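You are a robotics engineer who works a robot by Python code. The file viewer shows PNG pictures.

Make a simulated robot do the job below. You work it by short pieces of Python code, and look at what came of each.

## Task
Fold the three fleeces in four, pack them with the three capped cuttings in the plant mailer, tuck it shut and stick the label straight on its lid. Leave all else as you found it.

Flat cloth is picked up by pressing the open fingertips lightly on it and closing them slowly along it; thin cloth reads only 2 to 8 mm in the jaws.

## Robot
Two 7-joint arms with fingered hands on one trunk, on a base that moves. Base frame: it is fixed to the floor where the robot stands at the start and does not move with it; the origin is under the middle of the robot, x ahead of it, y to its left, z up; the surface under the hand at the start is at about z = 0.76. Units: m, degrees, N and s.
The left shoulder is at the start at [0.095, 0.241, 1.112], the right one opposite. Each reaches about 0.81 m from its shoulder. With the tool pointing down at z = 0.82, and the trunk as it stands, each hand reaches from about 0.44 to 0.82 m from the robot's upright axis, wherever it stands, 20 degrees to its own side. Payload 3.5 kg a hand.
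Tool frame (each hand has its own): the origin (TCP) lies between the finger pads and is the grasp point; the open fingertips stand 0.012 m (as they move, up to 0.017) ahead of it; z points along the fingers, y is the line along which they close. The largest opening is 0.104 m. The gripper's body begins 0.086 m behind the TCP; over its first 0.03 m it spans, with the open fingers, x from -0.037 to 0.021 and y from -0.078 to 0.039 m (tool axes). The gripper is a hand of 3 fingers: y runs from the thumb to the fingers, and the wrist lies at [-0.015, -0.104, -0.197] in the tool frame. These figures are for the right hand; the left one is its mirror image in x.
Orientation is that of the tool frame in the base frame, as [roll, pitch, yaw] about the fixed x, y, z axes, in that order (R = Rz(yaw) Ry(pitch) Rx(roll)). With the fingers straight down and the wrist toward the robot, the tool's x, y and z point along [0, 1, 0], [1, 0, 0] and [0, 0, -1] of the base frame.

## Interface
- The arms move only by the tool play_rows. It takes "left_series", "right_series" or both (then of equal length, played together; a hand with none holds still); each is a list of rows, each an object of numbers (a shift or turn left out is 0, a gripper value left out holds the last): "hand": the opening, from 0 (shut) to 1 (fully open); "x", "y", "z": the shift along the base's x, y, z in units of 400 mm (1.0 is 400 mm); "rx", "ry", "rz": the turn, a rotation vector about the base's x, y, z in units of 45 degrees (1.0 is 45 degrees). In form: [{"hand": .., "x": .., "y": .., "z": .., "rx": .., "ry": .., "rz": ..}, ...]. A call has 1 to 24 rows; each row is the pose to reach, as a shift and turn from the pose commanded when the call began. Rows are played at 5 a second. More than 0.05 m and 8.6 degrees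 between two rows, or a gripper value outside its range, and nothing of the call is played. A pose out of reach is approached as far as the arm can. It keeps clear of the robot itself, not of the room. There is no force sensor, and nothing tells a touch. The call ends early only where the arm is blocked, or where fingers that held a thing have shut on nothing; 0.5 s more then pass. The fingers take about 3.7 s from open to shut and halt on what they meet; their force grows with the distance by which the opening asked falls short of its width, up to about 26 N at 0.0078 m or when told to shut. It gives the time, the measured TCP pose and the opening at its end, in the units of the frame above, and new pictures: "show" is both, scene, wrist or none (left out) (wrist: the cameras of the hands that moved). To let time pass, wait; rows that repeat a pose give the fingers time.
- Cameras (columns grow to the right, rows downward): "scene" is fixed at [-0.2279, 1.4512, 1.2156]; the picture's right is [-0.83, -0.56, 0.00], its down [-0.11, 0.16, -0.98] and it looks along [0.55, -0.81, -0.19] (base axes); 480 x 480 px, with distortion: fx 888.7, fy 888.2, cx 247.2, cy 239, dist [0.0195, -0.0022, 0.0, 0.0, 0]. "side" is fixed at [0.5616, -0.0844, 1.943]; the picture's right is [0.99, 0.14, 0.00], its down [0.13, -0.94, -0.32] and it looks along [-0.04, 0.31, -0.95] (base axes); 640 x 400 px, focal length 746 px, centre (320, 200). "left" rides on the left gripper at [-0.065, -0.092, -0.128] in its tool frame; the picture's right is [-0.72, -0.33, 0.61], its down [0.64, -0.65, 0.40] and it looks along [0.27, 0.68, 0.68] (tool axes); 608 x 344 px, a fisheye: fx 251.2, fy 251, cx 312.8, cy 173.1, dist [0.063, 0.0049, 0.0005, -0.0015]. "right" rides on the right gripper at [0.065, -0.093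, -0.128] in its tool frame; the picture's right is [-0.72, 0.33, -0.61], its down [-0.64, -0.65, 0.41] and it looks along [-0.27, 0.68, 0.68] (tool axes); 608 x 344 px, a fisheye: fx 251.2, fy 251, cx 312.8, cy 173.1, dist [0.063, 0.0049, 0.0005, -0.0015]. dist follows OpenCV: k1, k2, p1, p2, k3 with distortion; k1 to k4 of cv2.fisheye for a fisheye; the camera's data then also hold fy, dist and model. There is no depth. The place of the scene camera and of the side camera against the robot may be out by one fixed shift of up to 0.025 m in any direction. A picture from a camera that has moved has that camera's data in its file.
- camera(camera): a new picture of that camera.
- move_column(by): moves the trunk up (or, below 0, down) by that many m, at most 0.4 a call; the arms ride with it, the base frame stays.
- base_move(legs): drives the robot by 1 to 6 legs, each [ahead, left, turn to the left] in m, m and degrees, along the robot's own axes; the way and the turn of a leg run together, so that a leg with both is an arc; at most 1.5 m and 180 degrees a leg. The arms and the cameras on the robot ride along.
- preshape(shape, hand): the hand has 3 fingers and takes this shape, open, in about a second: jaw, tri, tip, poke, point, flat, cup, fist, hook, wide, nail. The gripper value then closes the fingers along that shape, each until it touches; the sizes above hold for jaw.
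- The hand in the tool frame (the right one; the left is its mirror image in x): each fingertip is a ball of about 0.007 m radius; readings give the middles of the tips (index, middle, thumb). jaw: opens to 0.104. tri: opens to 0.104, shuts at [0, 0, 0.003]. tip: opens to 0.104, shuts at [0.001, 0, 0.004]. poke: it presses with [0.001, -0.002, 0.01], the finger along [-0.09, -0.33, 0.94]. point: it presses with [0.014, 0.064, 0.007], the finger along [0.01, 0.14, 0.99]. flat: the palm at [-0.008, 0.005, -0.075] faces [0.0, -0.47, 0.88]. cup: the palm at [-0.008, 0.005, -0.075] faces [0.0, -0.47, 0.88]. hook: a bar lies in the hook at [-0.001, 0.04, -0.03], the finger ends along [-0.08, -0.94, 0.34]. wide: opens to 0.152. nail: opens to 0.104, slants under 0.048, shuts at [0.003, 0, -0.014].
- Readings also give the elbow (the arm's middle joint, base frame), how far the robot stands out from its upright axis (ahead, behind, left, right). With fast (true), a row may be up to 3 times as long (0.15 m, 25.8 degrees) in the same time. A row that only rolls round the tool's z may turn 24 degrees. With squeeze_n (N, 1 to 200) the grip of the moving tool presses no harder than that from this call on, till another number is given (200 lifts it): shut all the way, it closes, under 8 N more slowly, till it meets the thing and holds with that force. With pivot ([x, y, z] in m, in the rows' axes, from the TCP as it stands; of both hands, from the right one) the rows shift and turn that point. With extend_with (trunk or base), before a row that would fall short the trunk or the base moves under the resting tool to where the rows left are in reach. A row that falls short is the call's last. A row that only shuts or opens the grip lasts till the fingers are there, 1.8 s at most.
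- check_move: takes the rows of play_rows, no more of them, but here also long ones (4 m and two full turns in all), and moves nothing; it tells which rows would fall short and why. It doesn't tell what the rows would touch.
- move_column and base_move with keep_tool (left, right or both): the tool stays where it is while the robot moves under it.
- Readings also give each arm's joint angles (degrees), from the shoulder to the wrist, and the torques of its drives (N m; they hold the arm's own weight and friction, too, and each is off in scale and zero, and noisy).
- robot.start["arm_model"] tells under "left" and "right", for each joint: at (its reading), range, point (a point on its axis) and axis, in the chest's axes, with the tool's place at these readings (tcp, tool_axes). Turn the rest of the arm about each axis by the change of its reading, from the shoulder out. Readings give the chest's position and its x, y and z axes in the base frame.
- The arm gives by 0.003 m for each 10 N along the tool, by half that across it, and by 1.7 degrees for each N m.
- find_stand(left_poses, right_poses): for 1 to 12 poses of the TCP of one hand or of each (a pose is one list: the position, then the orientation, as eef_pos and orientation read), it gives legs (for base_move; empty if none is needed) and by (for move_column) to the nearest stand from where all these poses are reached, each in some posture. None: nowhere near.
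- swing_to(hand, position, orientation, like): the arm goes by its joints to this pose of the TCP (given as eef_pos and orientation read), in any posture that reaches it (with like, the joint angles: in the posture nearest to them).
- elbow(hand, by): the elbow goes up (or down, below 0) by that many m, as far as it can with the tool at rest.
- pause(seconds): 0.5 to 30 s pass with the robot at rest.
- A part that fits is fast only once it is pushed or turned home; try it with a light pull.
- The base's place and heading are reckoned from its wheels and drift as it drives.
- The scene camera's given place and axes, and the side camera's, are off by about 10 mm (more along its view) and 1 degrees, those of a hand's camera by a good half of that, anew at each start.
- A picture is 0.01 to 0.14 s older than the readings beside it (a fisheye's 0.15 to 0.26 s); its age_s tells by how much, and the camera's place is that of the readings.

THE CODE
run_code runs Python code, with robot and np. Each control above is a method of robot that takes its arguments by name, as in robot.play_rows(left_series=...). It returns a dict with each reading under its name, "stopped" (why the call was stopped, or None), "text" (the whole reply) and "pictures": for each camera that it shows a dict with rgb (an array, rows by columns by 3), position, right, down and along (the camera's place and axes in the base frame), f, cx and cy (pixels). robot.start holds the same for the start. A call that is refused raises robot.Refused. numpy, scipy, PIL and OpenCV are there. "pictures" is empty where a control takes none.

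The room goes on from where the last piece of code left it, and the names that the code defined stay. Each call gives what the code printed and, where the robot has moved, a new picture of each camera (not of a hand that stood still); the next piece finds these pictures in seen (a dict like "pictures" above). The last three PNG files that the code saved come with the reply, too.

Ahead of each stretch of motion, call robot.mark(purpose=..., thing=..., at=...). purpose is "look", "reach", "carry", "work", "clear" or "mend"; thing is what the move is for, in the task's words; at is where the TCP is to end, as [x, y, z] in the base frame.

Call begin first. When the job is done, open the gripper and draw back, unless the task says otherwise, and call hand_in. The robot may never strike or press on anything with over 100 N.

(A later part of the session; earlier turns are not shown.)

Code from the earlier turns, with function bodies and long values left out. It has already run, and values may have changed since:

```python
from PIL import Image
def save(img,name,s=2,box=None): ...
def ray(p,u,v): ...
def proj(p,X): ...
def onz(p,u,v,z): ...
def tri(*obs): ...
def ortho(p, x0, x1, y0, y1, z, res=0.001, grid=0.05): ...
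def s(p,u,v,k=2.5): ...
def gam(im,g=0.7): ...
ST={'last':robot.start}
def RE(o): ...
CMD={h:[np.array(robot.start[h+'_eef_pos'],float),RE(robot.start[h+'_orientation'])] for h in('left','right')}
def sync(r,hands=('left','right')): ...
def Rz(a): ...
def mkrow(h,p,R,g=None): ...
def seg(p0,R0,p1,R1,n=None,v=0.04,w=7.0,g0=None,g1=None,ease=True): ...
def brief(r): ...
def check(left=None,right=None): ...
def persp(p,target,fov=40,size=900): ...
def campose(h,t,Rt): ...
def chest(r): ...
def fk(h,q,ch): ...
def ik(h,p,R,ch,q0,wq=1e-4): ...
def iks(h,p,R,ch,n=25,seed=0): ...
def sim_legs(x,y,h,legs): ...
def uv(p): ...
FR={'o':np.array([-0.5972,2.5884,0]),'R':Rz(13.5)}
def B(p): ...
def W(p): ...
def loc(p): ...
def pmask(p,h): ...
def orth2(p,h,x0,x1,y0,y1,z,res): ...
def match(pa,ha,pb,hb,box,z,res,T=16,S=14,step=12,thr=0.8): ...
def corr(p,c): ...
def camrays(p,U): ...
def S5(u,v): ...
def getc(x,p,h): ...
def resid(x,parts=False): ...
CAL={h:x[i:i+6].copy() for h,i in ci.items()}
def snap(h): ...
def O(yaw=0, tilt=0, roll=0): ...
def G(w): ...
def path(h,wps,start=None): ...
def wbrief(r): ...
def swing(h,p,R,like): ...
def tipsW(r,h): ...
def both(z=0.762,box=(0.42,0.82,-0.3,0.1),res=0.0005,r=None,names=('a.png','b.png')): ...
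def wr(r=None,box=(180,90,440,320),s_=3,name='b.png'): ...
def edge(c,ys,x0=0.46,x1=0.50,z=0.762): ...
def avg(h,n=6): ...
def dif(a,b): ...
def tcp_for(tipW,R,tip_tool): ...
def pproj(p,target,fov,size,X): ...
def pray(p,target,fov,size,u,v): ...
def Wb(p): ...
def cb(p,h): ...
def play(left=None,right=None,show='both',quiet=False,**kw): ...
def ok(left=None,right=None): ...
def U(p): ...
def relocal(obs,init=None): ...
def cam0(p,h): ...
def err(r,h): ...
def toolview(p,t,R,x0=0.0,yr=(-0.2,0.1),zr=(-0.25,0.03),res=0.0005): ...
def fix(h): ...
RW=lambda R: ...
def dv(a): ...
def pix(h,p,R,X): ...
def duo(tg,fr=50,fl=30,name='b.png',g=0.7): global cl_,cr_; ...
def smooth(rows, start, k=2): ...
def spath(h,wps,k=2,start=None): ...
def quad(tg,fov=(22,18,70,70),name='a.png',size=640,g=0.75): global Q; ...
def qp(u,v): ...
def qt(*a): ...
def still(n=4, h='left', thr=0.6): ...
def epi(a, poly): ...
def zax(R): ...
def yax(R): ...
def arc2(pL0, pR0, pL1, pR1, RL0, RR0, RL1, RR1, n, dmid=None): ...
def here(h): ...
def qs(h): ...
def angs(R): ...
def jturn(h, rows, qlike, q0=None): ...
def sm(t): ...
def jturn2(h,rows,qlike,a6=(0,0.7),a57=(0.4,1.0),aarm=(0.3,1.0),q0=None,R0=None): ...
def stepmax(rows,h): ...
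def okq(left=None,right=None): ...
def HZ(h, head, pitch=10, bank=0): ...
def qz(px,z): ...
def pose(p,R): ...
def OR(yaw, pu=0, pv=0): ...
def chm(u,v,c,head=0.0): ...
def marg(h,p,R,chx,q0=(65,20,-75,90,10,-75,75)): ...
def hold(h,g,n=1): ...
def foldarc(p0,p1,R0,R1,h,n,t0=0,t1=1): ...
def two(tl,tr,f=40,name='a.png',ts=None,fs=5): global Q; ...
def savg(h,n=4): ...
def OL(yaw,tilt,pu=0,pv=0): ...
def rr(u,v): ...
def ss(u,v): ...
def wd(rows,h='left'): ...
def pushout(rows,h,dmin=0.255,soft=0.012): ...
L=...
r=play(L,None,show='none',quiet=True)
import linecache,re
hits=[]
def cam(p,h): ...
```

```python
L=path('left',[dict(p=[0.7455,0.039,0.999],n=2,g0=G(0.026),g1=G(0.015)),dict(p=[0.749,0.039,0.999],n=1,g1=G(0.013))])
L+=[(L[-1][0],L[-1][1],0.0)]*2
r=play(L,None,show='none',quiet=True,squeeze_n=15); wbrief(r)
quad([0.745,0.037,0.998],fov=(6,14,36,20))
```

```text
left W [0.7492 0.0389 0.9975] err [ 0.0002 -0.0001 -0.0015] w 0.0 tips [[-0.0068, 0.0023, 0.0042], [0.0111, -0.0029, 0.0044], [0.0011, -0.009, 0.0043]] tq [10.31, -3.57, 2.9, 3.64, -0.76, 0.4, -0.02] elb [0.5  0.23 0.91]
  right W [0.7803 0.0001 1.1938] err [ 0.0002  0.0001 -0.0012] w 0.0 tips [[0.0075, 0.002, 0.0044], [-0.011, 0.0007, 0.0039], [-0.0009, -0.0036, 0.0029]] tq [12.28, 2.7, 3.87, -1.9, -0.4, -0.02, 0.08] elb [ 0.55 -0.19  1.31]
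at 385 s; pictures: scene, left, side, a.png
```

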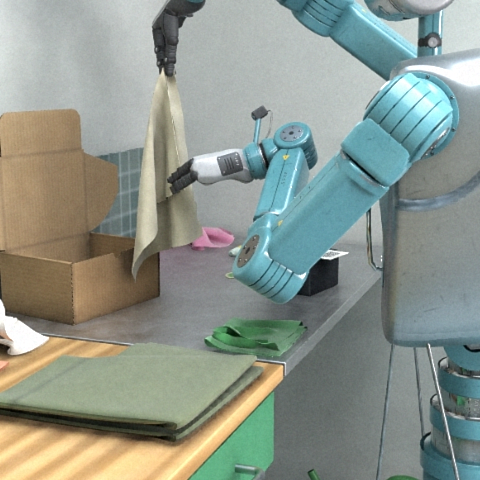

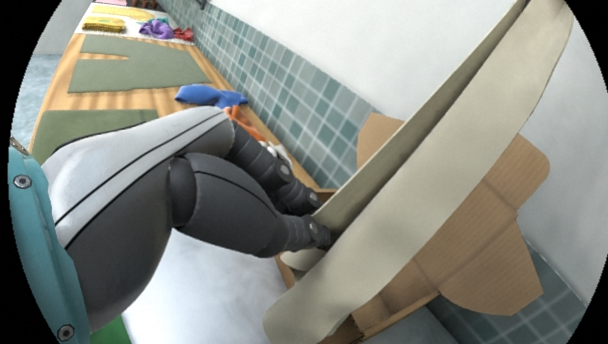

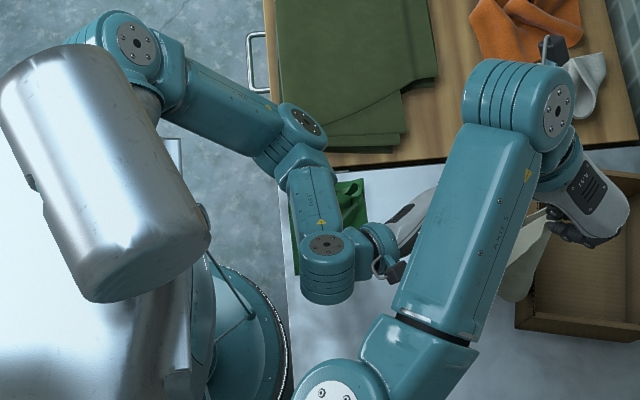

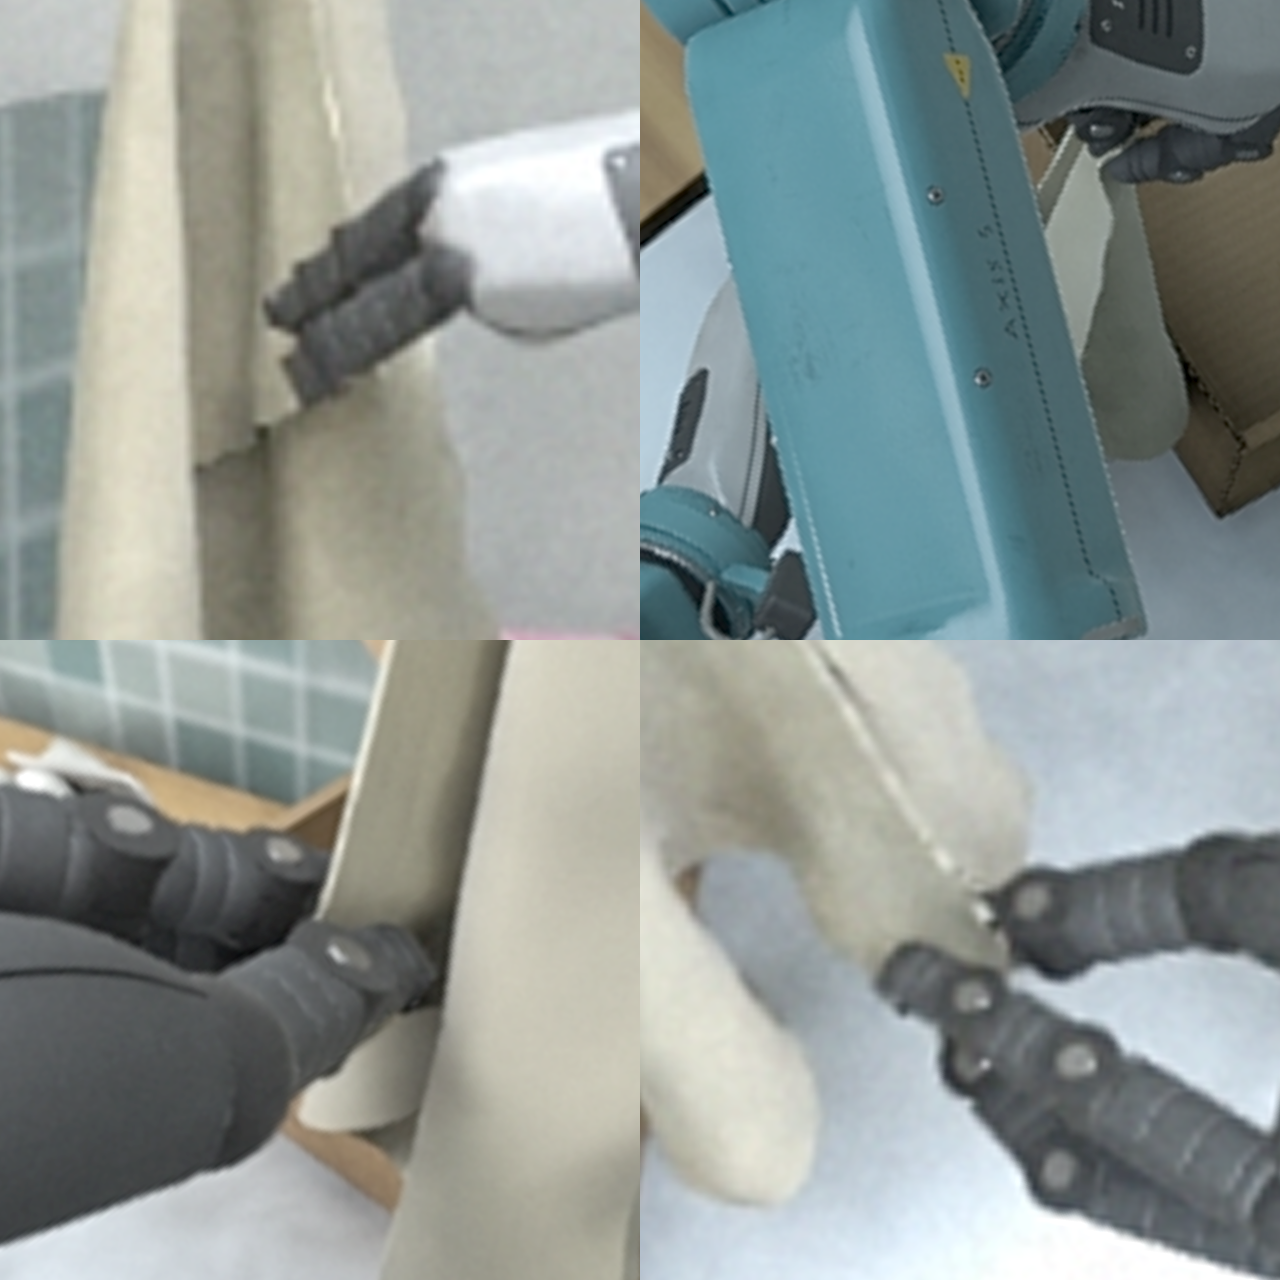

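```python
L,R=arc2(here('left'),here('right'),[0.70,0.188,1.11],[0.70,-0.015,1.11],CMD['left'][1],CMD['right'][1],O(0,15),O(0,15),20,dmid=0.19)
L2=pushout(L,'left',0.25,0.008)
R2=[(b[0]+(a2[0]-a[0])*0.3,b[1],None) for a,a2,b in zip(L,L2,R)]
print(wd(L2),wd(R2,'right')); print(stepmax(L2,'left'),stepmax(R2,'right'),okq(L2,R2))
for a,b in list(zip(L2,R2))[1::2]: print(np.round(W(a[0]),3),np.round(W(b[0]),3),round(np.linalg.norm(a[0]-b[0]),3))
```

```text
[0.351 0.341 0.33  0.318 0.306 0.294 0.283 0.274 0.266 0.263 0.26  0.259
 0.26  0.262 0.266 0.269 0.275 0.28  0.285 0.29 ] [0.527 0.52  0.512 0.503 0.493 0.482 0.47  0.458 0.446 0.433 0.421 0.409
 0.397 0.385 0.374 0.364 0.356 0.348 0.342 0.337]
(5.5, np.float64(0.012)) (2.8, np.float64(0.008)) (False, "left hand would fall short: row 14, 15, 16, 17, 18, 19, 20 (row 14: the arm would meet the robot's body; short by 0.009 m and 4.0 degrees; another posture of the arm reac")
[0.745 0.052 1.003] [ 0.775 -0.004  1.193] 0.2
[0.741 0.068 1.01 ] [ 0.769 -0.009  1.188] 0.197
[0.735 0.087 1.019] [ 0.761 -0.014  1.182] 0.193
[0.729 0.107 1.031] [ 0.752 -0.018  1.173] 0.191
[0.724 0.125 1.044] [ 0.742 -0.021  1.163] 0.189
[0.719 0.143 1.059] [ 0.732 -0.022  1.152] 0.19
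[0.713 0.159 1.074] [ 0.722 -0.022  1.14 ] 0.193
[0.707 0.173 1.088] [ 0.713 -0.02   1.128] 0.197
[0.703 0.182 1.1  ] [ 0.706 -0.018  1.118] 0.2
[0.7   0.188 1.11 ] [ 0.7   -0.015  1.11 ] 0.203
at 385 s; pictures: scene, side
```

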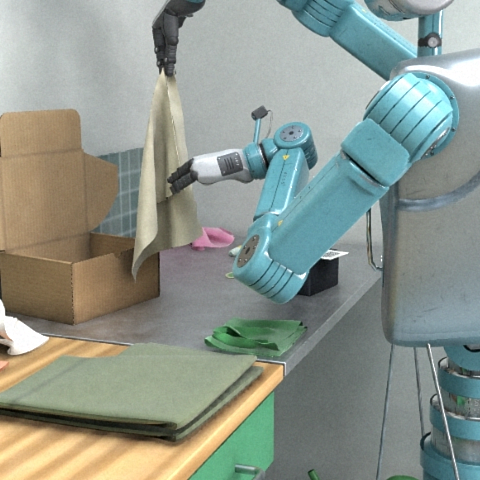

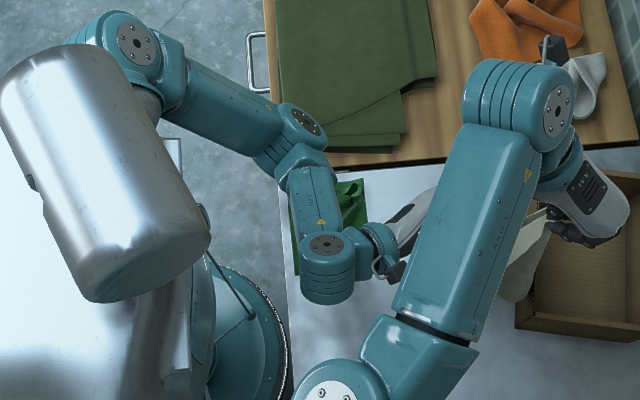

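```python
ch=chest(ST['last']); print(qs('left'))
q=qs('left')
for p,Rr,g in L[1::2]:
    q,e=ik('left',p,Rr,ch,q); print(np.round(q),round(e,4),np.round(W(fk('left',q,ch)[2][3]),2))
for p,Rr in ((L[-1][0],L[-1][1]),(L[10][0],L[10][1]),(L[0][0],L[0][1])):
    print([(int(a),np.round(q).astype(int).tolist(),np.round(W(e),2).tolist()) for a,q,e in iks('left',p,Rr,ch,n=14)[:5]])
```

```text
[  50.2   -1.7  -62.1  115.1  -40.5 -114.5  131.2]
[  51.    1.  -61.  120.  -38. -115.  124.] 0.0 [0.51 0.25 0.91]
[  51.    4.  -58.  125.  -34. -115.  115.] 0.0 [0.51 0.26 0.91]
[  51.    7.  -53.  131.  -29. -115.  102.] 0.0 [0.51 0.28 0.91]
[  49.    7.  -45.  136.  -24. -115.   86.] 0.0 [0.51 0.28 0.91]
[  47.    0.  -34.  138.  -23. -115.   62.] 0.0 [0.5  0.25 0.9 ]
[  45.  -13.  -21.  139.  -27. -115.   32.] 0.0 [0.49 0.19 0.91]
[  48.  -23.  -12.  139.  -31. -115.   10.] 0.0066 [0.49 0.14 0.93]
[  50.  -23.  -10.  139.  -30. -115.   -1.] 0.0242 [0.5  0.14 0.94]
[  52.  -23.   -9.  138.  -30. -115.   -9.] 0.0389 [0.51 0.14 0.94]
[  53.  -23.   -8.  137.  -30. -115.  -14.] 0.0494 [0.51 0.14 0.95]
[(11, [116, 48, -74, 132, -116, 96, -101], [0.51, 0.47, 1.2]), (0, [92, 38, -46, 132, 53, -115, 67], [0.55, 0.43, 1.11]), (0, [92, 38, -46, 132, 53, -115, 67], [0.55, 0.43, 1.11]), (0, [-5, 147, 40, 132, -102, 50, -85], [0.4, 0.41, 1.38]), (0, [-5, 147, 40, 132, 78, -50, 95], [0.4, 0.41, 1.38])]
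[(4, [41, -15, -23, 139, -31, -110, 38], [0.47, 0.18, 0.9]), (4, [97, 36, -77, 139, -149, 110, -57], [0.56, 0.42, 1.12]), (1, [44, -8, -26, 139, 154, 114, -135], [0.49, 0.21, 0.9]), (0, [38, -23, -20, 139, -36, -105, 29], [0.45, 0.14, 0.9]), (0, [-45, 147, 65, 139, -135, 89, -30], [0.53, 0.41, 1.27])]
[(8, [31, -14, -47, 117, -57, -96, 111], [0.42, 0.17, 0.87]), (4, [27, -19, -45, 117, -61, -90, 107], [0.4, 0.15, 0.87]), (3, [26, -19, -44, 117, 118, 89, -73], [0.4, 0.15, 0.87]), (0, [113, 3, -113, 117, 39, -115, -156], [0.6, 0.26, 1.19]), (0, [22, -23, -42, 117, -65, -84, 104], [0.38, 0.13, 0.87])]
at 385 s; pictures: none, as the robot has not moved
```

```python
def tryspread(bulge,Rmid,n=20):
    L,R=arc2(here('left'),here('right'),[0.70,0.188,1.11],[0.70,-0.015,1.11],CMD['left'][1],CMD['right'][1],O(0,15),O(0,15),n,dmid=0.19)
    Rs=[x[1] for x in spath('left',[dict(R=Rmid,n=n//2-1),dict(R=O(0,15),n=n-n//2+1)])]
    Rs=Rs[:n-1]+[O(0,15)]
    L=[(p+FR['R'].apply([bulge*np.sin(np.pi*(i+1)/n)**1.5,0,0]),Rs[i],None) for i,(p,_,g) in enumerate(L)]
    R=[(p+FR['R'].apply([0.4*bulge*np.sin(np.pi*(i+1)/n)**1.5,0,0]),Rr,None) for i,(p,Rr,g) in enumerate(R)]
    return L,R
for b,Rm in ((0.04,OL(10,0,50,-25)),(0.045,OL(10,0,58,-30))):
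    L,R=tryspread(b,Rm)
    print(wd(L)); print(stepmax(L,'left'),stepmax(R,'right'),okq(L,R), np.round(max(np.linalg.norm(a[0]-c[0]) for a,c in zip(L,R)),3))
```

```text
[0.352 0.344 0.336 0.328 0.319 0.31  0.301 0.291 0.282 0.274 0.267 0.262
 0.258 0.257 0.257 0.26  0.264 0.271 0.279 0.29 ]
(5.6, np.float64(0.013)) (2.8, np.float64(0.009)) (True, '') 0.203
[0.354 0.348 0.342 0.335 0.328 0.321 0.313 0.304 0.293 0.281 0.27  0.262
 0.256 0.252 0.251 0.254 0.259 0.266 0.277 0.29 ]
(5.1, np.float64(0.013)) (2.8, np.float64(0.009)) (True, '') 0.203
at 385 s; pictures: scene, side
```

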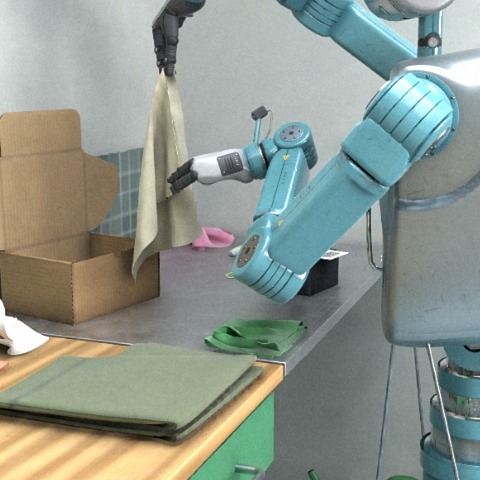

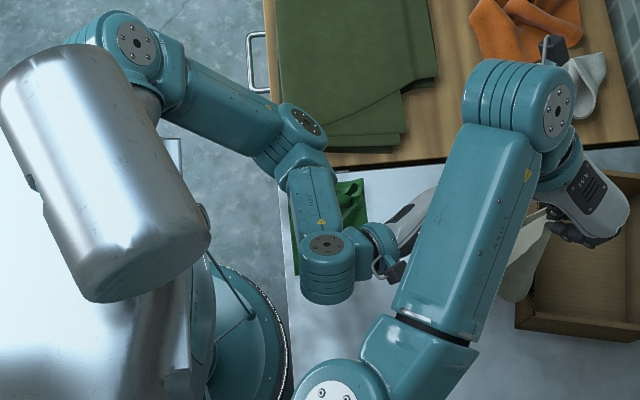

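```python
L,R=tryspread(0.04,OL(10,0,50,-25))
robot.mark(purpose='work',thing='beige fleece',at=list(L[-1][0]))
r=play(L,R,show='none',quiet=True); wbrief(r)
still(10,'right')
quad([0.70,0.09,0.96],fov=(20,22,100,100))
```

```text
left W [0.6997 0.1879 1.1084] err [-0.0003 -0.0002 -0.0016] w 0.0 tips [[-0.0068, 0.0023, 0.0042], [0.0121, -0.0005, 0.004], [0.0025, -0.0058, 0.0037]] tq [11.13, 0.51, 4.86, -1.35, -0.82, 0.36, 0.01] elb [0.54 0.45 1.13]
  right W [ 0.7    -0.0154  1.1092] err [ 0.0001 -0.0004 -0.0008] w 0.0 tips [[0.0067, 0.001, 0.0041], [-0.0103, 0.0015, 0.0038], [-0.0014, -0.0042, 0.0028]] tq [8.93, -0.25, 5.12, -2.43, -0.53, -0.14, 0.03] elb [ 0.54 -0.31  1.3 ]
diff 87.7 None | diff 77.7 None | diff 105.6 None | diff 42.1 None | diff 73.9 None | diff 38.6 None | diff 75.6 None | diff 18.8 None | diff 6.6 None |
at 391 s; pictures: scene, right, left, side, a.png
```

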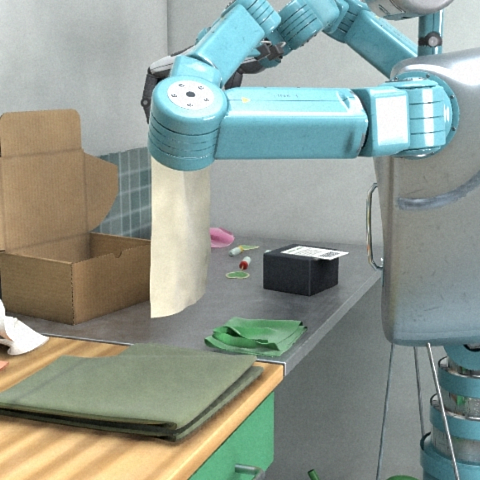

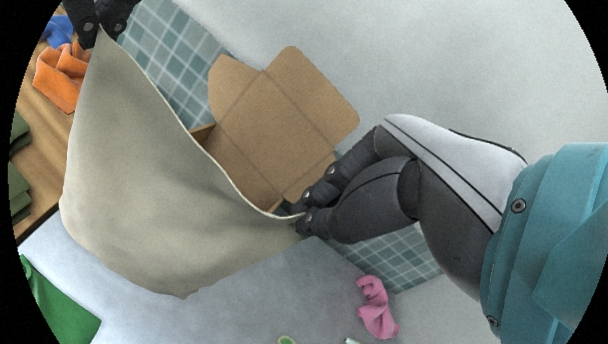

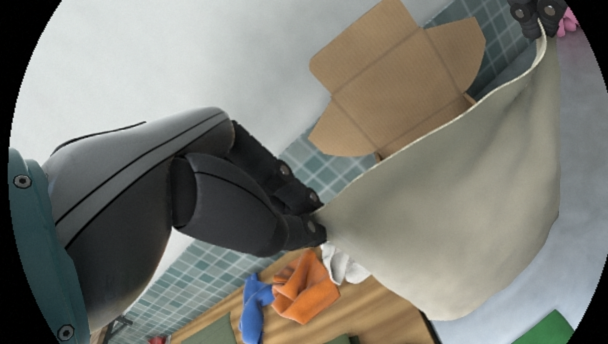

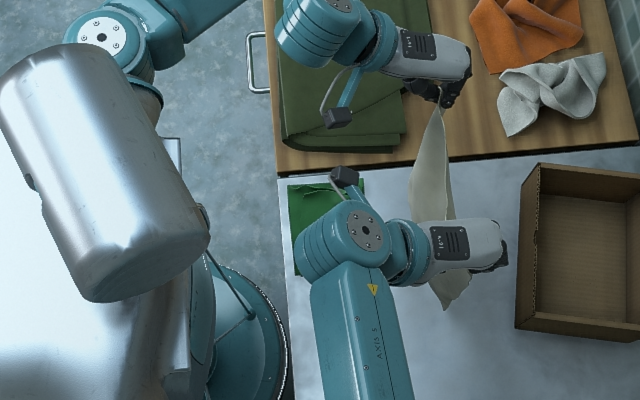

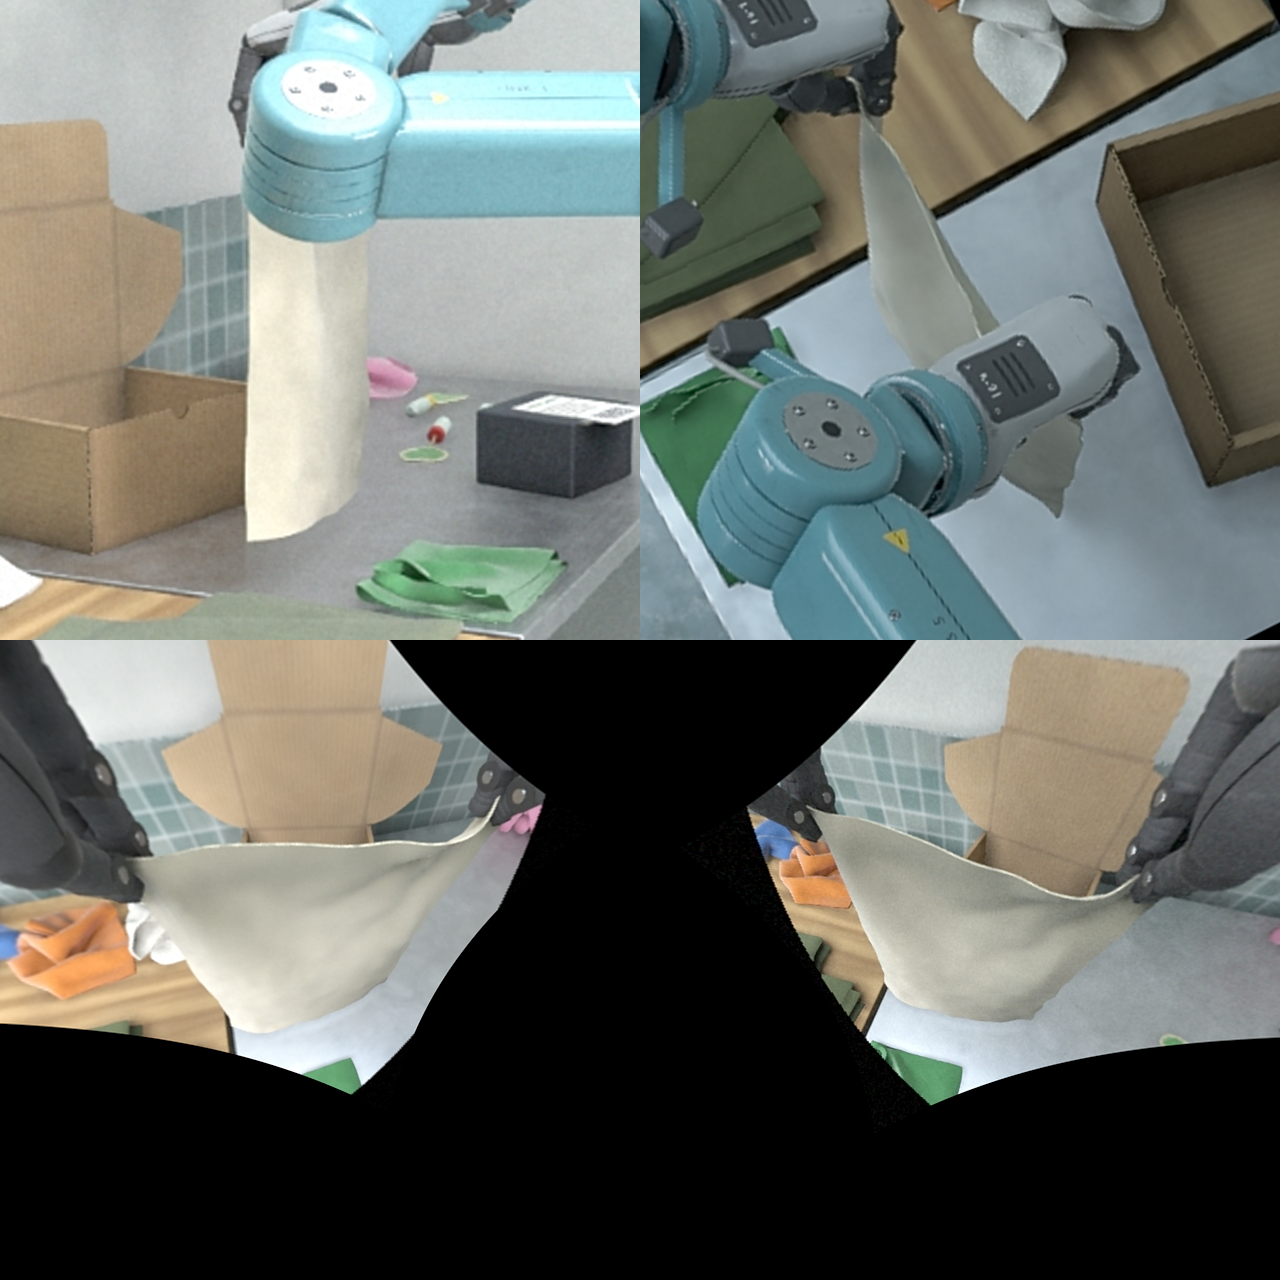

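```python
still(4,'right')
quad([0.70,0.09,0.82],fov=(10,14,50,50))
```

```text
diff 5.1 None | diff 11.7 None | diff 9.9 None |
at 391 s; pictures: a.png
```

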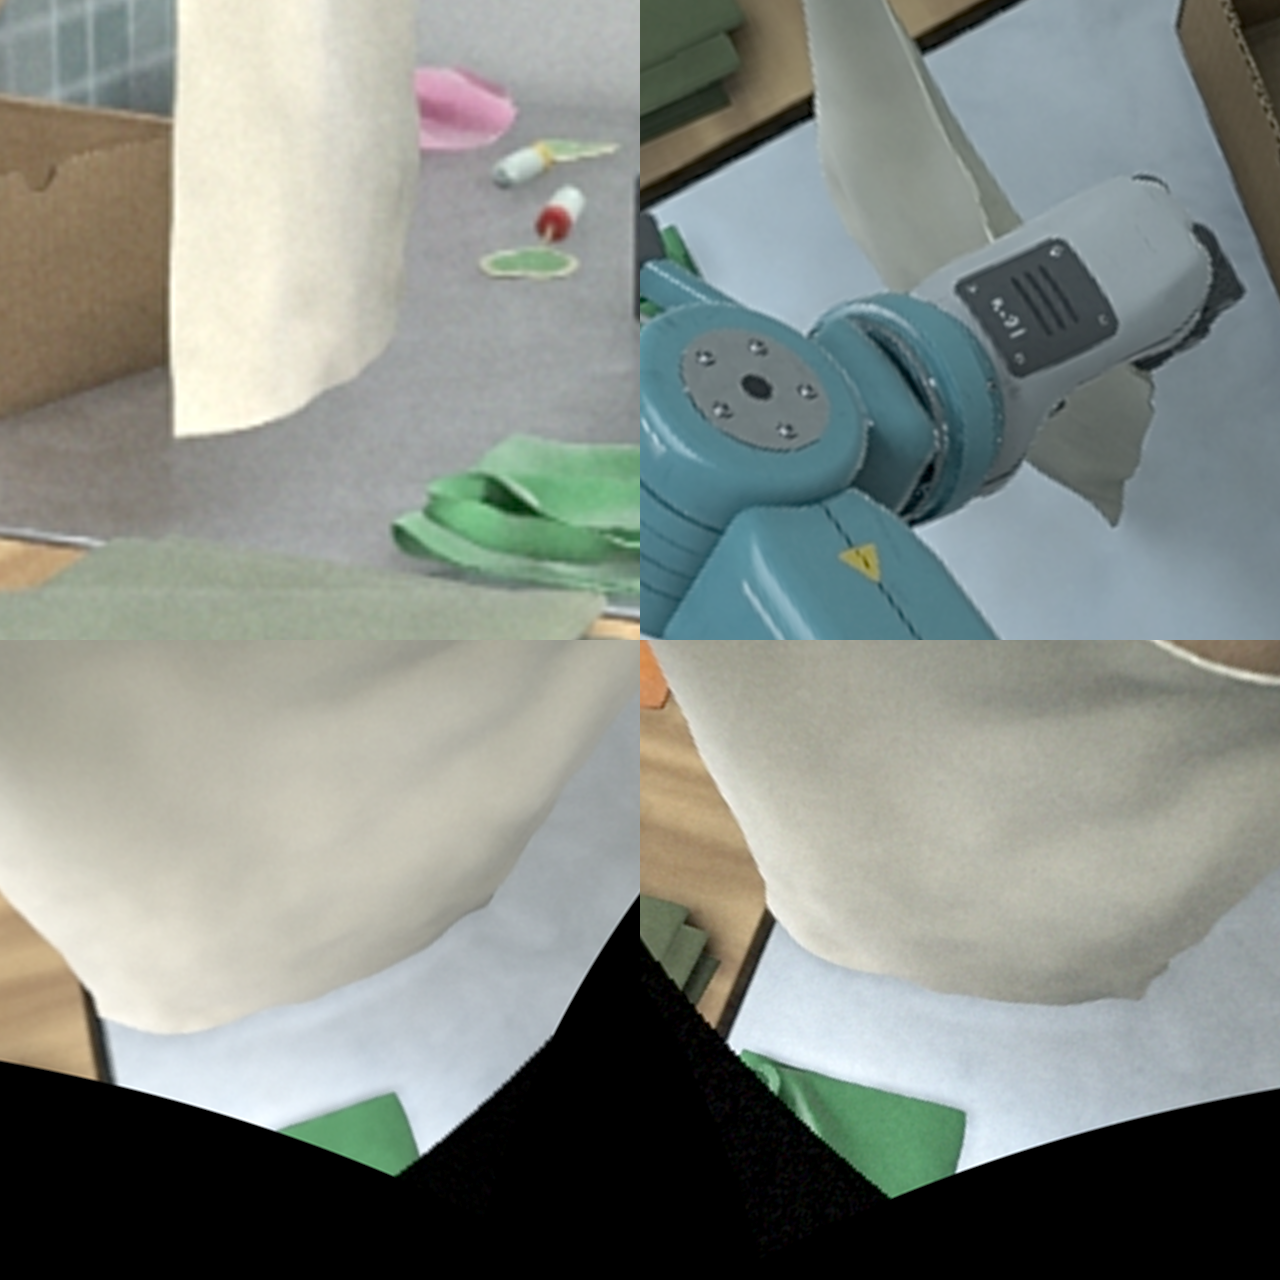

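```python
ims=[]
cs=fix('side'); cl=snap('left'); cr=snap('right')
pl=np.array(here('left')); pr=np.array(here('right'))
ims=[gam(persp(cr,pl,16,480),0.7),gam(persp(cl,pl,30,480),0.7),gam(persp(cs,pl,5,480),0.7),gam(persp(cl,pr,16,480),0.7),gam(persp(cr,pr,30,480),0.7),gam(persp(cs,pr,5,480),0.7)]
Image.fromarray(np.concatenate([np.concatenate(ims[:3],1),np.concatenate(ims[3:],1)],0)).save('b.png')
```

```text
at 391 s; pictures: b.png
```

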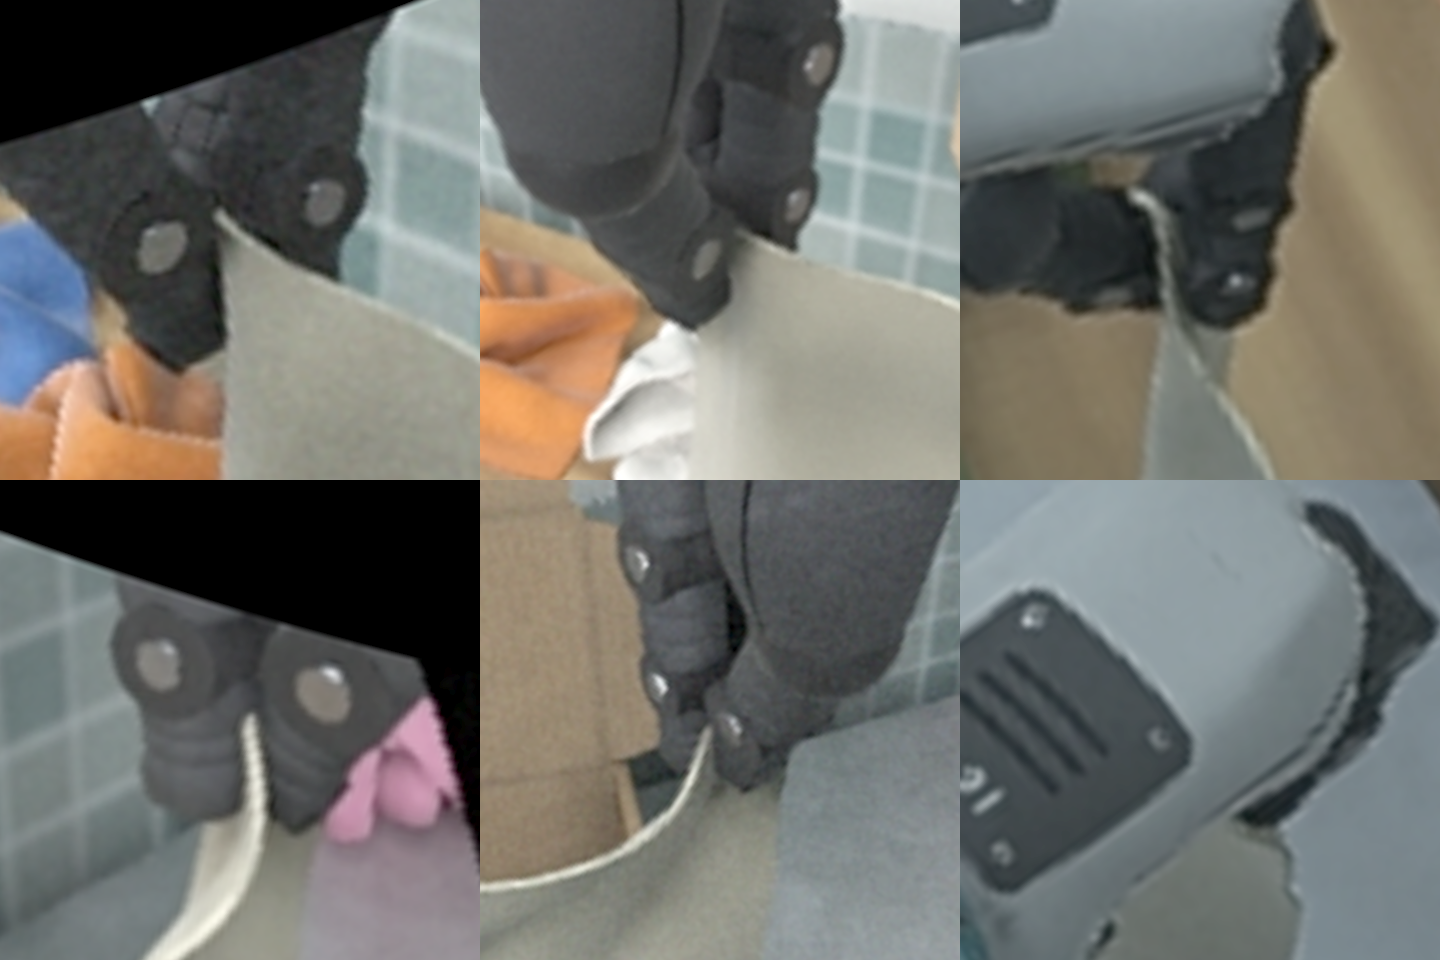

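```python
print('A',qt((175,436),(103,1017)), qt((175,436),(103,1017),(770,910)))
print('B',qt((1115,526),(1141,998)), qt((490,902),(1141,998)), qt((1115,526),(392,335)), qt((1115,526),(490,902)))
print('mid',qt((300,412),(180,1033)))
print(qs('left'),qs('right'))
```

```text
A (array([0.7041, 0.2225, 0.8042]), [0.0009, 0.0009]) (array([0.7043, 0.2215, 0.8036]), [0.0006, 0.0015, 0.0012])
B (array([ 0.7115, -0.0242,  0.8058]), [0.0004, 0.0004]) (array([ 0.7112, -0.0236,  0.8083]), [0.0002, 0.0002]) (array([ 0.7141, -0.0212,  0.785 ]), [0.0007, 0.0007]) (array([ 0.7115, -0.0244,  0.8066]), [0.0005, 0.0005])
mid (array([0.6761, 0.1779, 0.8071]), [0.0063, 0.0063])
[  96.3   40.9  -51.9  132.3   55.8 -110.6   70.5] [137.5  23.5 -96.9 121.2  71.2 -86.6  99.5]
at 391 s; pictures: none, as the robot has not moved
```

```python
vL,vR=0.178,-0.031
def wp(v,pv): return [dict(p=[0.655,v,1.075],R=OL(0,17,0,pv),n=5),dict(p=[0.657,v,1.058],R=OL(0,18,0,pv),n=2),dict(p=[0.79,v,0.932],R=OL(0,22,0,pv*0.6),n=11)]
L=pushout(spath('left',wp(vL,0)),'left',0.247,0.004); R=spath('right',wp(vR,15))
print(wd(L)); print(stepmax(L,'left'),stepmax(R,'right'),okq(L,R))
print(np.round([W(x[0]) for x in L],3))
```

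```text
[0.277 0.265 0.254 0.248 0.247 0.247 0.247 0.247 0.247 0.248 0.253 0.261
 0.271 0.282 0.293 0.305 0.318 0.33 ]
(0.5, np.float64(0.017)) (3.0, np.float64(0.017)) (True, '')
[[0.691 0.186 1.103]
 [0.682 0.184 1.096]
 [0.673 0.182 1.089]
 [0.669 0.179 1.084]
 [0.671 0.175 1.08 ]
 [0.675 0.172 1.074]
 [0.68  0.171 1.064]
 [0.687 0.172 1.052]
 [0.693 0.174 1.038]
 [0.698 0.176 1.025]
 [0.706 0.178 1.012]
 [0.717 0.178 1.001]
 [0.73  0.178 0.989]
 [0.742 0.178 0.978]
 [0.754 0.178 0.966]
 [0.766 0.178 0.955]
 [0.778 0.178 0.943]
 [0.79  0.178 0.932]]
at 391 s; pictures: scene, side
```

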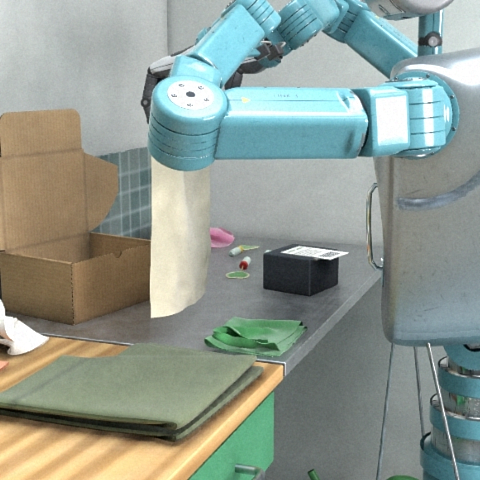

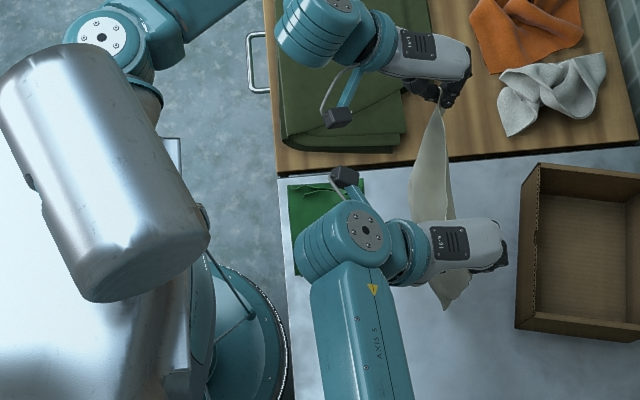

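```python
def wp(v,pv): return [dict(p=[0.652,v,1.075],R=OL(0,8,0,pv),n=5),dict(p=[0.654,v,1.058],R=OL(0,7,0,pv),n=2),dict(p=[0.79,v,0.932],R=OL(0,22,0,pv*0.6),n=11)]
L=spath('left',wp(vL,0)); R=spath('right',wp(vR,15))
print(wd(L)); v=okq(L,R); print(v)
if v[0]:
    robot.mark(purpose='work',thing='beige fleece',at=list(L[-1][0]))
    r=play(L,R,show='none',quiet=True); wbrief(r)
    still(3,'right')
    quad([0.71,0.09,0.80],fov=(14,18,90,90))
```

```text
[0.284 0.278 0.272 0.267 0.262 0.26  0.259 0.26  0.263 0.266 0.271 0.277
 0.284 0.291 0.3   0.309 0.319 0.33 ]
(True, '')
  left W [0.7904 0.1782 0.9304] err [ 0.0003  0.0003 -0.0016] w 0.0 tips [[-0.007, 0.001, 0.0043], [0.0121, -0.0005, 0.004], [0.0025, -0.0058, 0.0037]] tq [12.65, 1.03, 5.76, 1.53, -0.84, 0.15, 0.07] elb [0.53 0.46 1.07]
  right W [ 0.7902 -0.031   0.931 ] err [ 0.0002  0.     -0.001 ] w 0.0 tips [[0.0067, 0.001, 0.0041], [-0.0103, 0.0015, 0.0038], [-0.0014, -0.0042, 0.0028]] tq [11.84, 0.31, 6.06, 0.18, -0.56, -0.33, 0.1] elb [ 0.59 -0.33  1.17]
diff 27.6 None | diff 19.6 None |
at 396 s; pictures: scene, right, left, side, a.png
```

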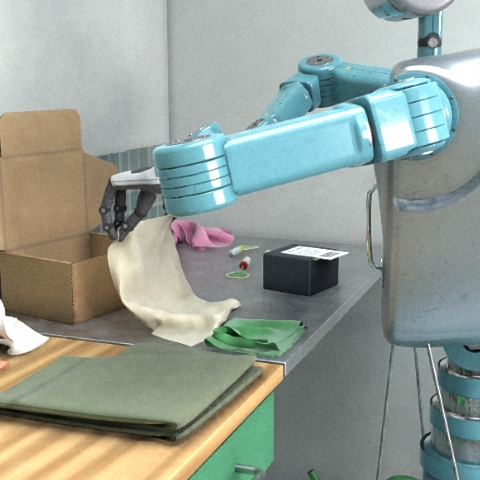

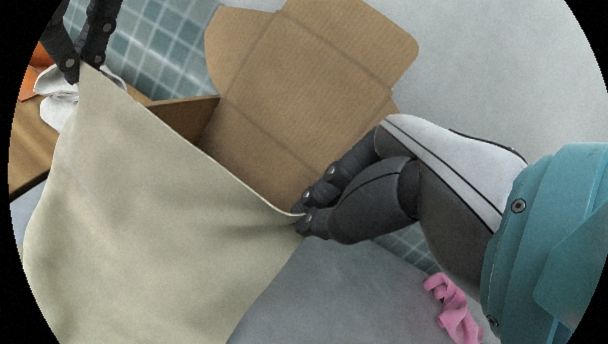

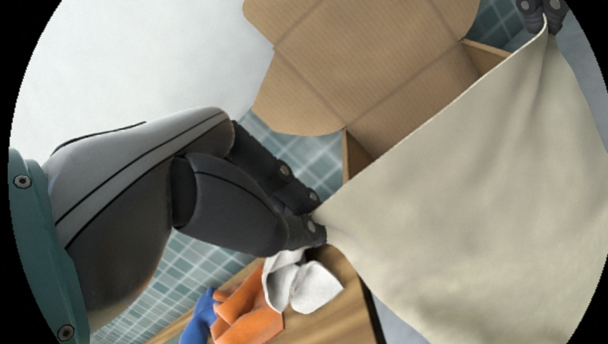

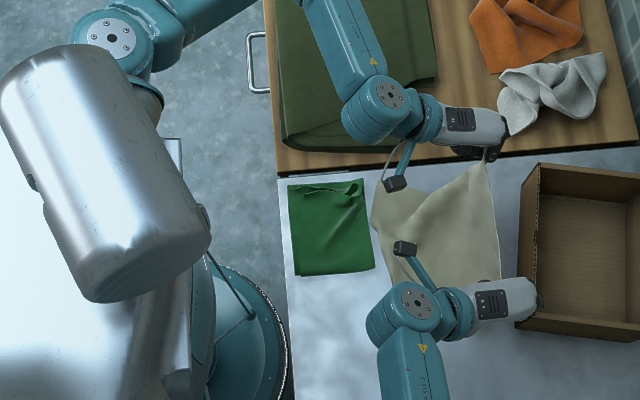

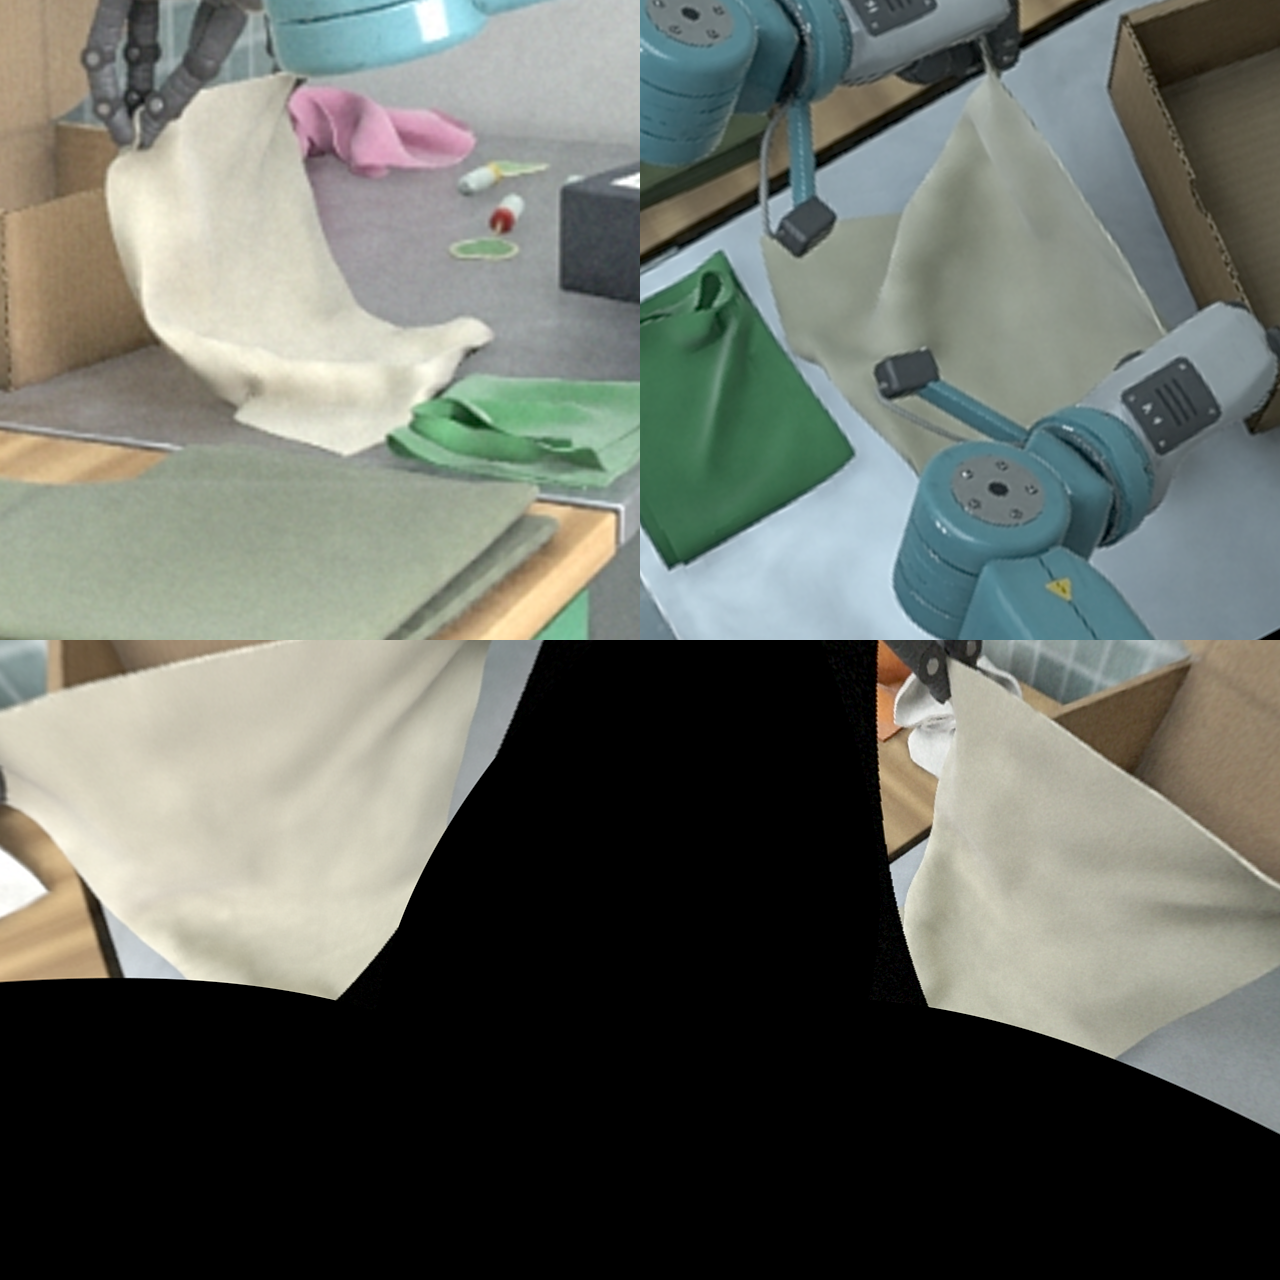

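```python
print('A',qt((347,455),(762,238)), qz((762,238),0.762), 'B',qz((492,340),0.765),qz((492,337),0.775),'hemL',qz((236,418),0.762),qt((236,418),(897,215)))
im=ortho(fix('side'),0.55,0.87,-0.12,0.26,0.763,0.0005)
quad([0.66,0.08,0.77],fov=(9,13,90,90))
Image.fromarray(gam(np.array(im),0.75)).save('b.png')
```

```text
A (array([0.6409, 0.2103, 0.7609]), [0.0016, 0.0016]) [0.6424 0.2106 0.762 ] B [ 0.6436 -0.027   0.765 ] [0.6337 0.     0.775 ] hemL [0.7227 0.178  0.762 ] (array([0.7215, 0.1786, 0.7621]), [0.0009, 0.0009])
at 396 s; pictures: a.png, b.png
```

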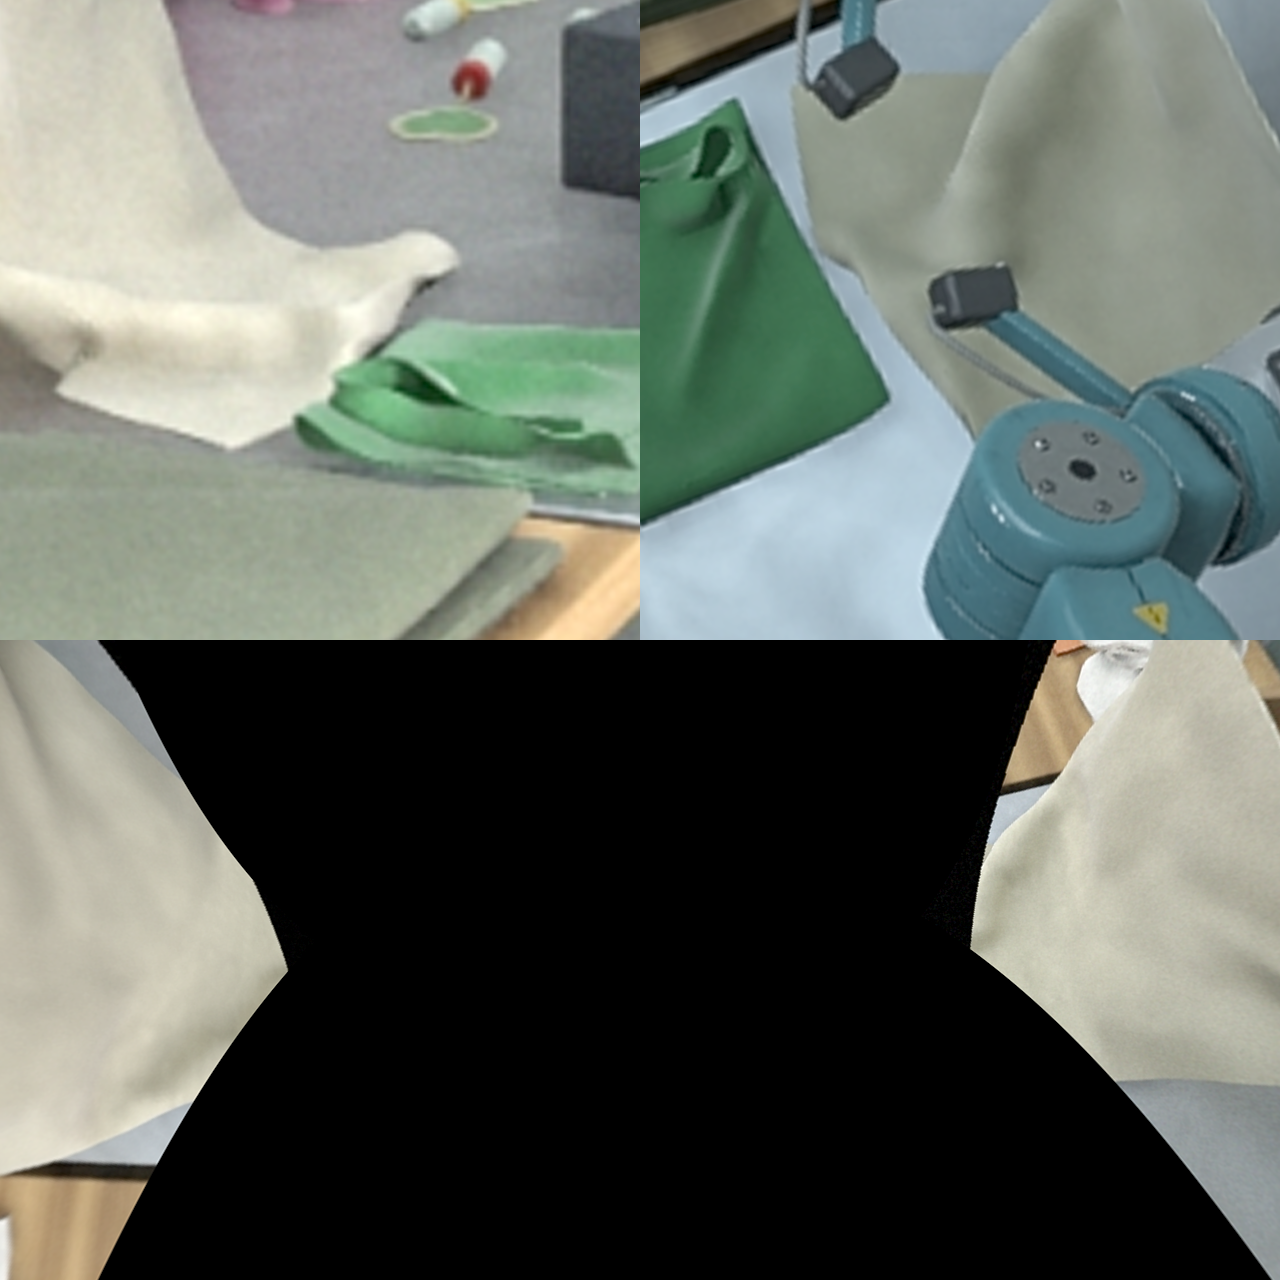

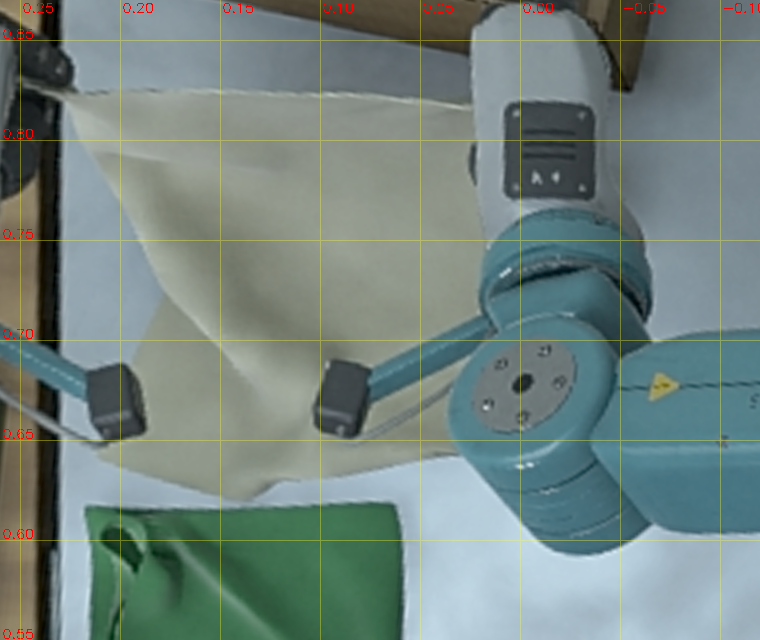

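```python
L=path('left',[dict(p=[0.878,0.182,0.93],R=O(0,25),n=6)]); R=path('right',[dict(p=[0.85,-0.025,0.93],R=OL(0,25,0,8),n=6)])
print(np.linalg.norm(L[-1][0]-R[-1][0])); v=okq(L,R); print(v)
if v[0]:
    robot.mark(purpose='work',thing='beige fleece',at=list(L[-1][0]))
    r=play(L,R,show='none',quiet=True); wbrief(r)
    quad([0.73,0.09,0.80],fov=(13,17,90,90))
```

```text
0.20888513590009214
(True, '')
  left W [0.8787 0.182  0.9283] err [ 0.0007  0.0002 -0.0017] w 0.0 tips [[-0.007, 0.001, 0.0043], [0.0121, -0.0005, 0.004], [0.0025, -0.0058, 0.0037]] tq [14.15, 0.57, 6.02, 1.69, -0.87, 0.24, 0.11] elb [0.55 0.43 1.07]
  right W [ 0.85   -0.0256  0.9295] err [ 0.0002 -0.0006 -0.0005] w 0.0 tips [[0.0067, 0.001, 0.0041], [-0.0103, 0.0015, 0.0038], [-0.0014, -0.0042, 0.0028]] tq [12.8, -0.54, 6.32, -0.85, -0.61, -0.25, 0.13] elb [ 0.59 -0.31  1.16]
at 398 s; pictures: scene, right, left, side, a.png
```

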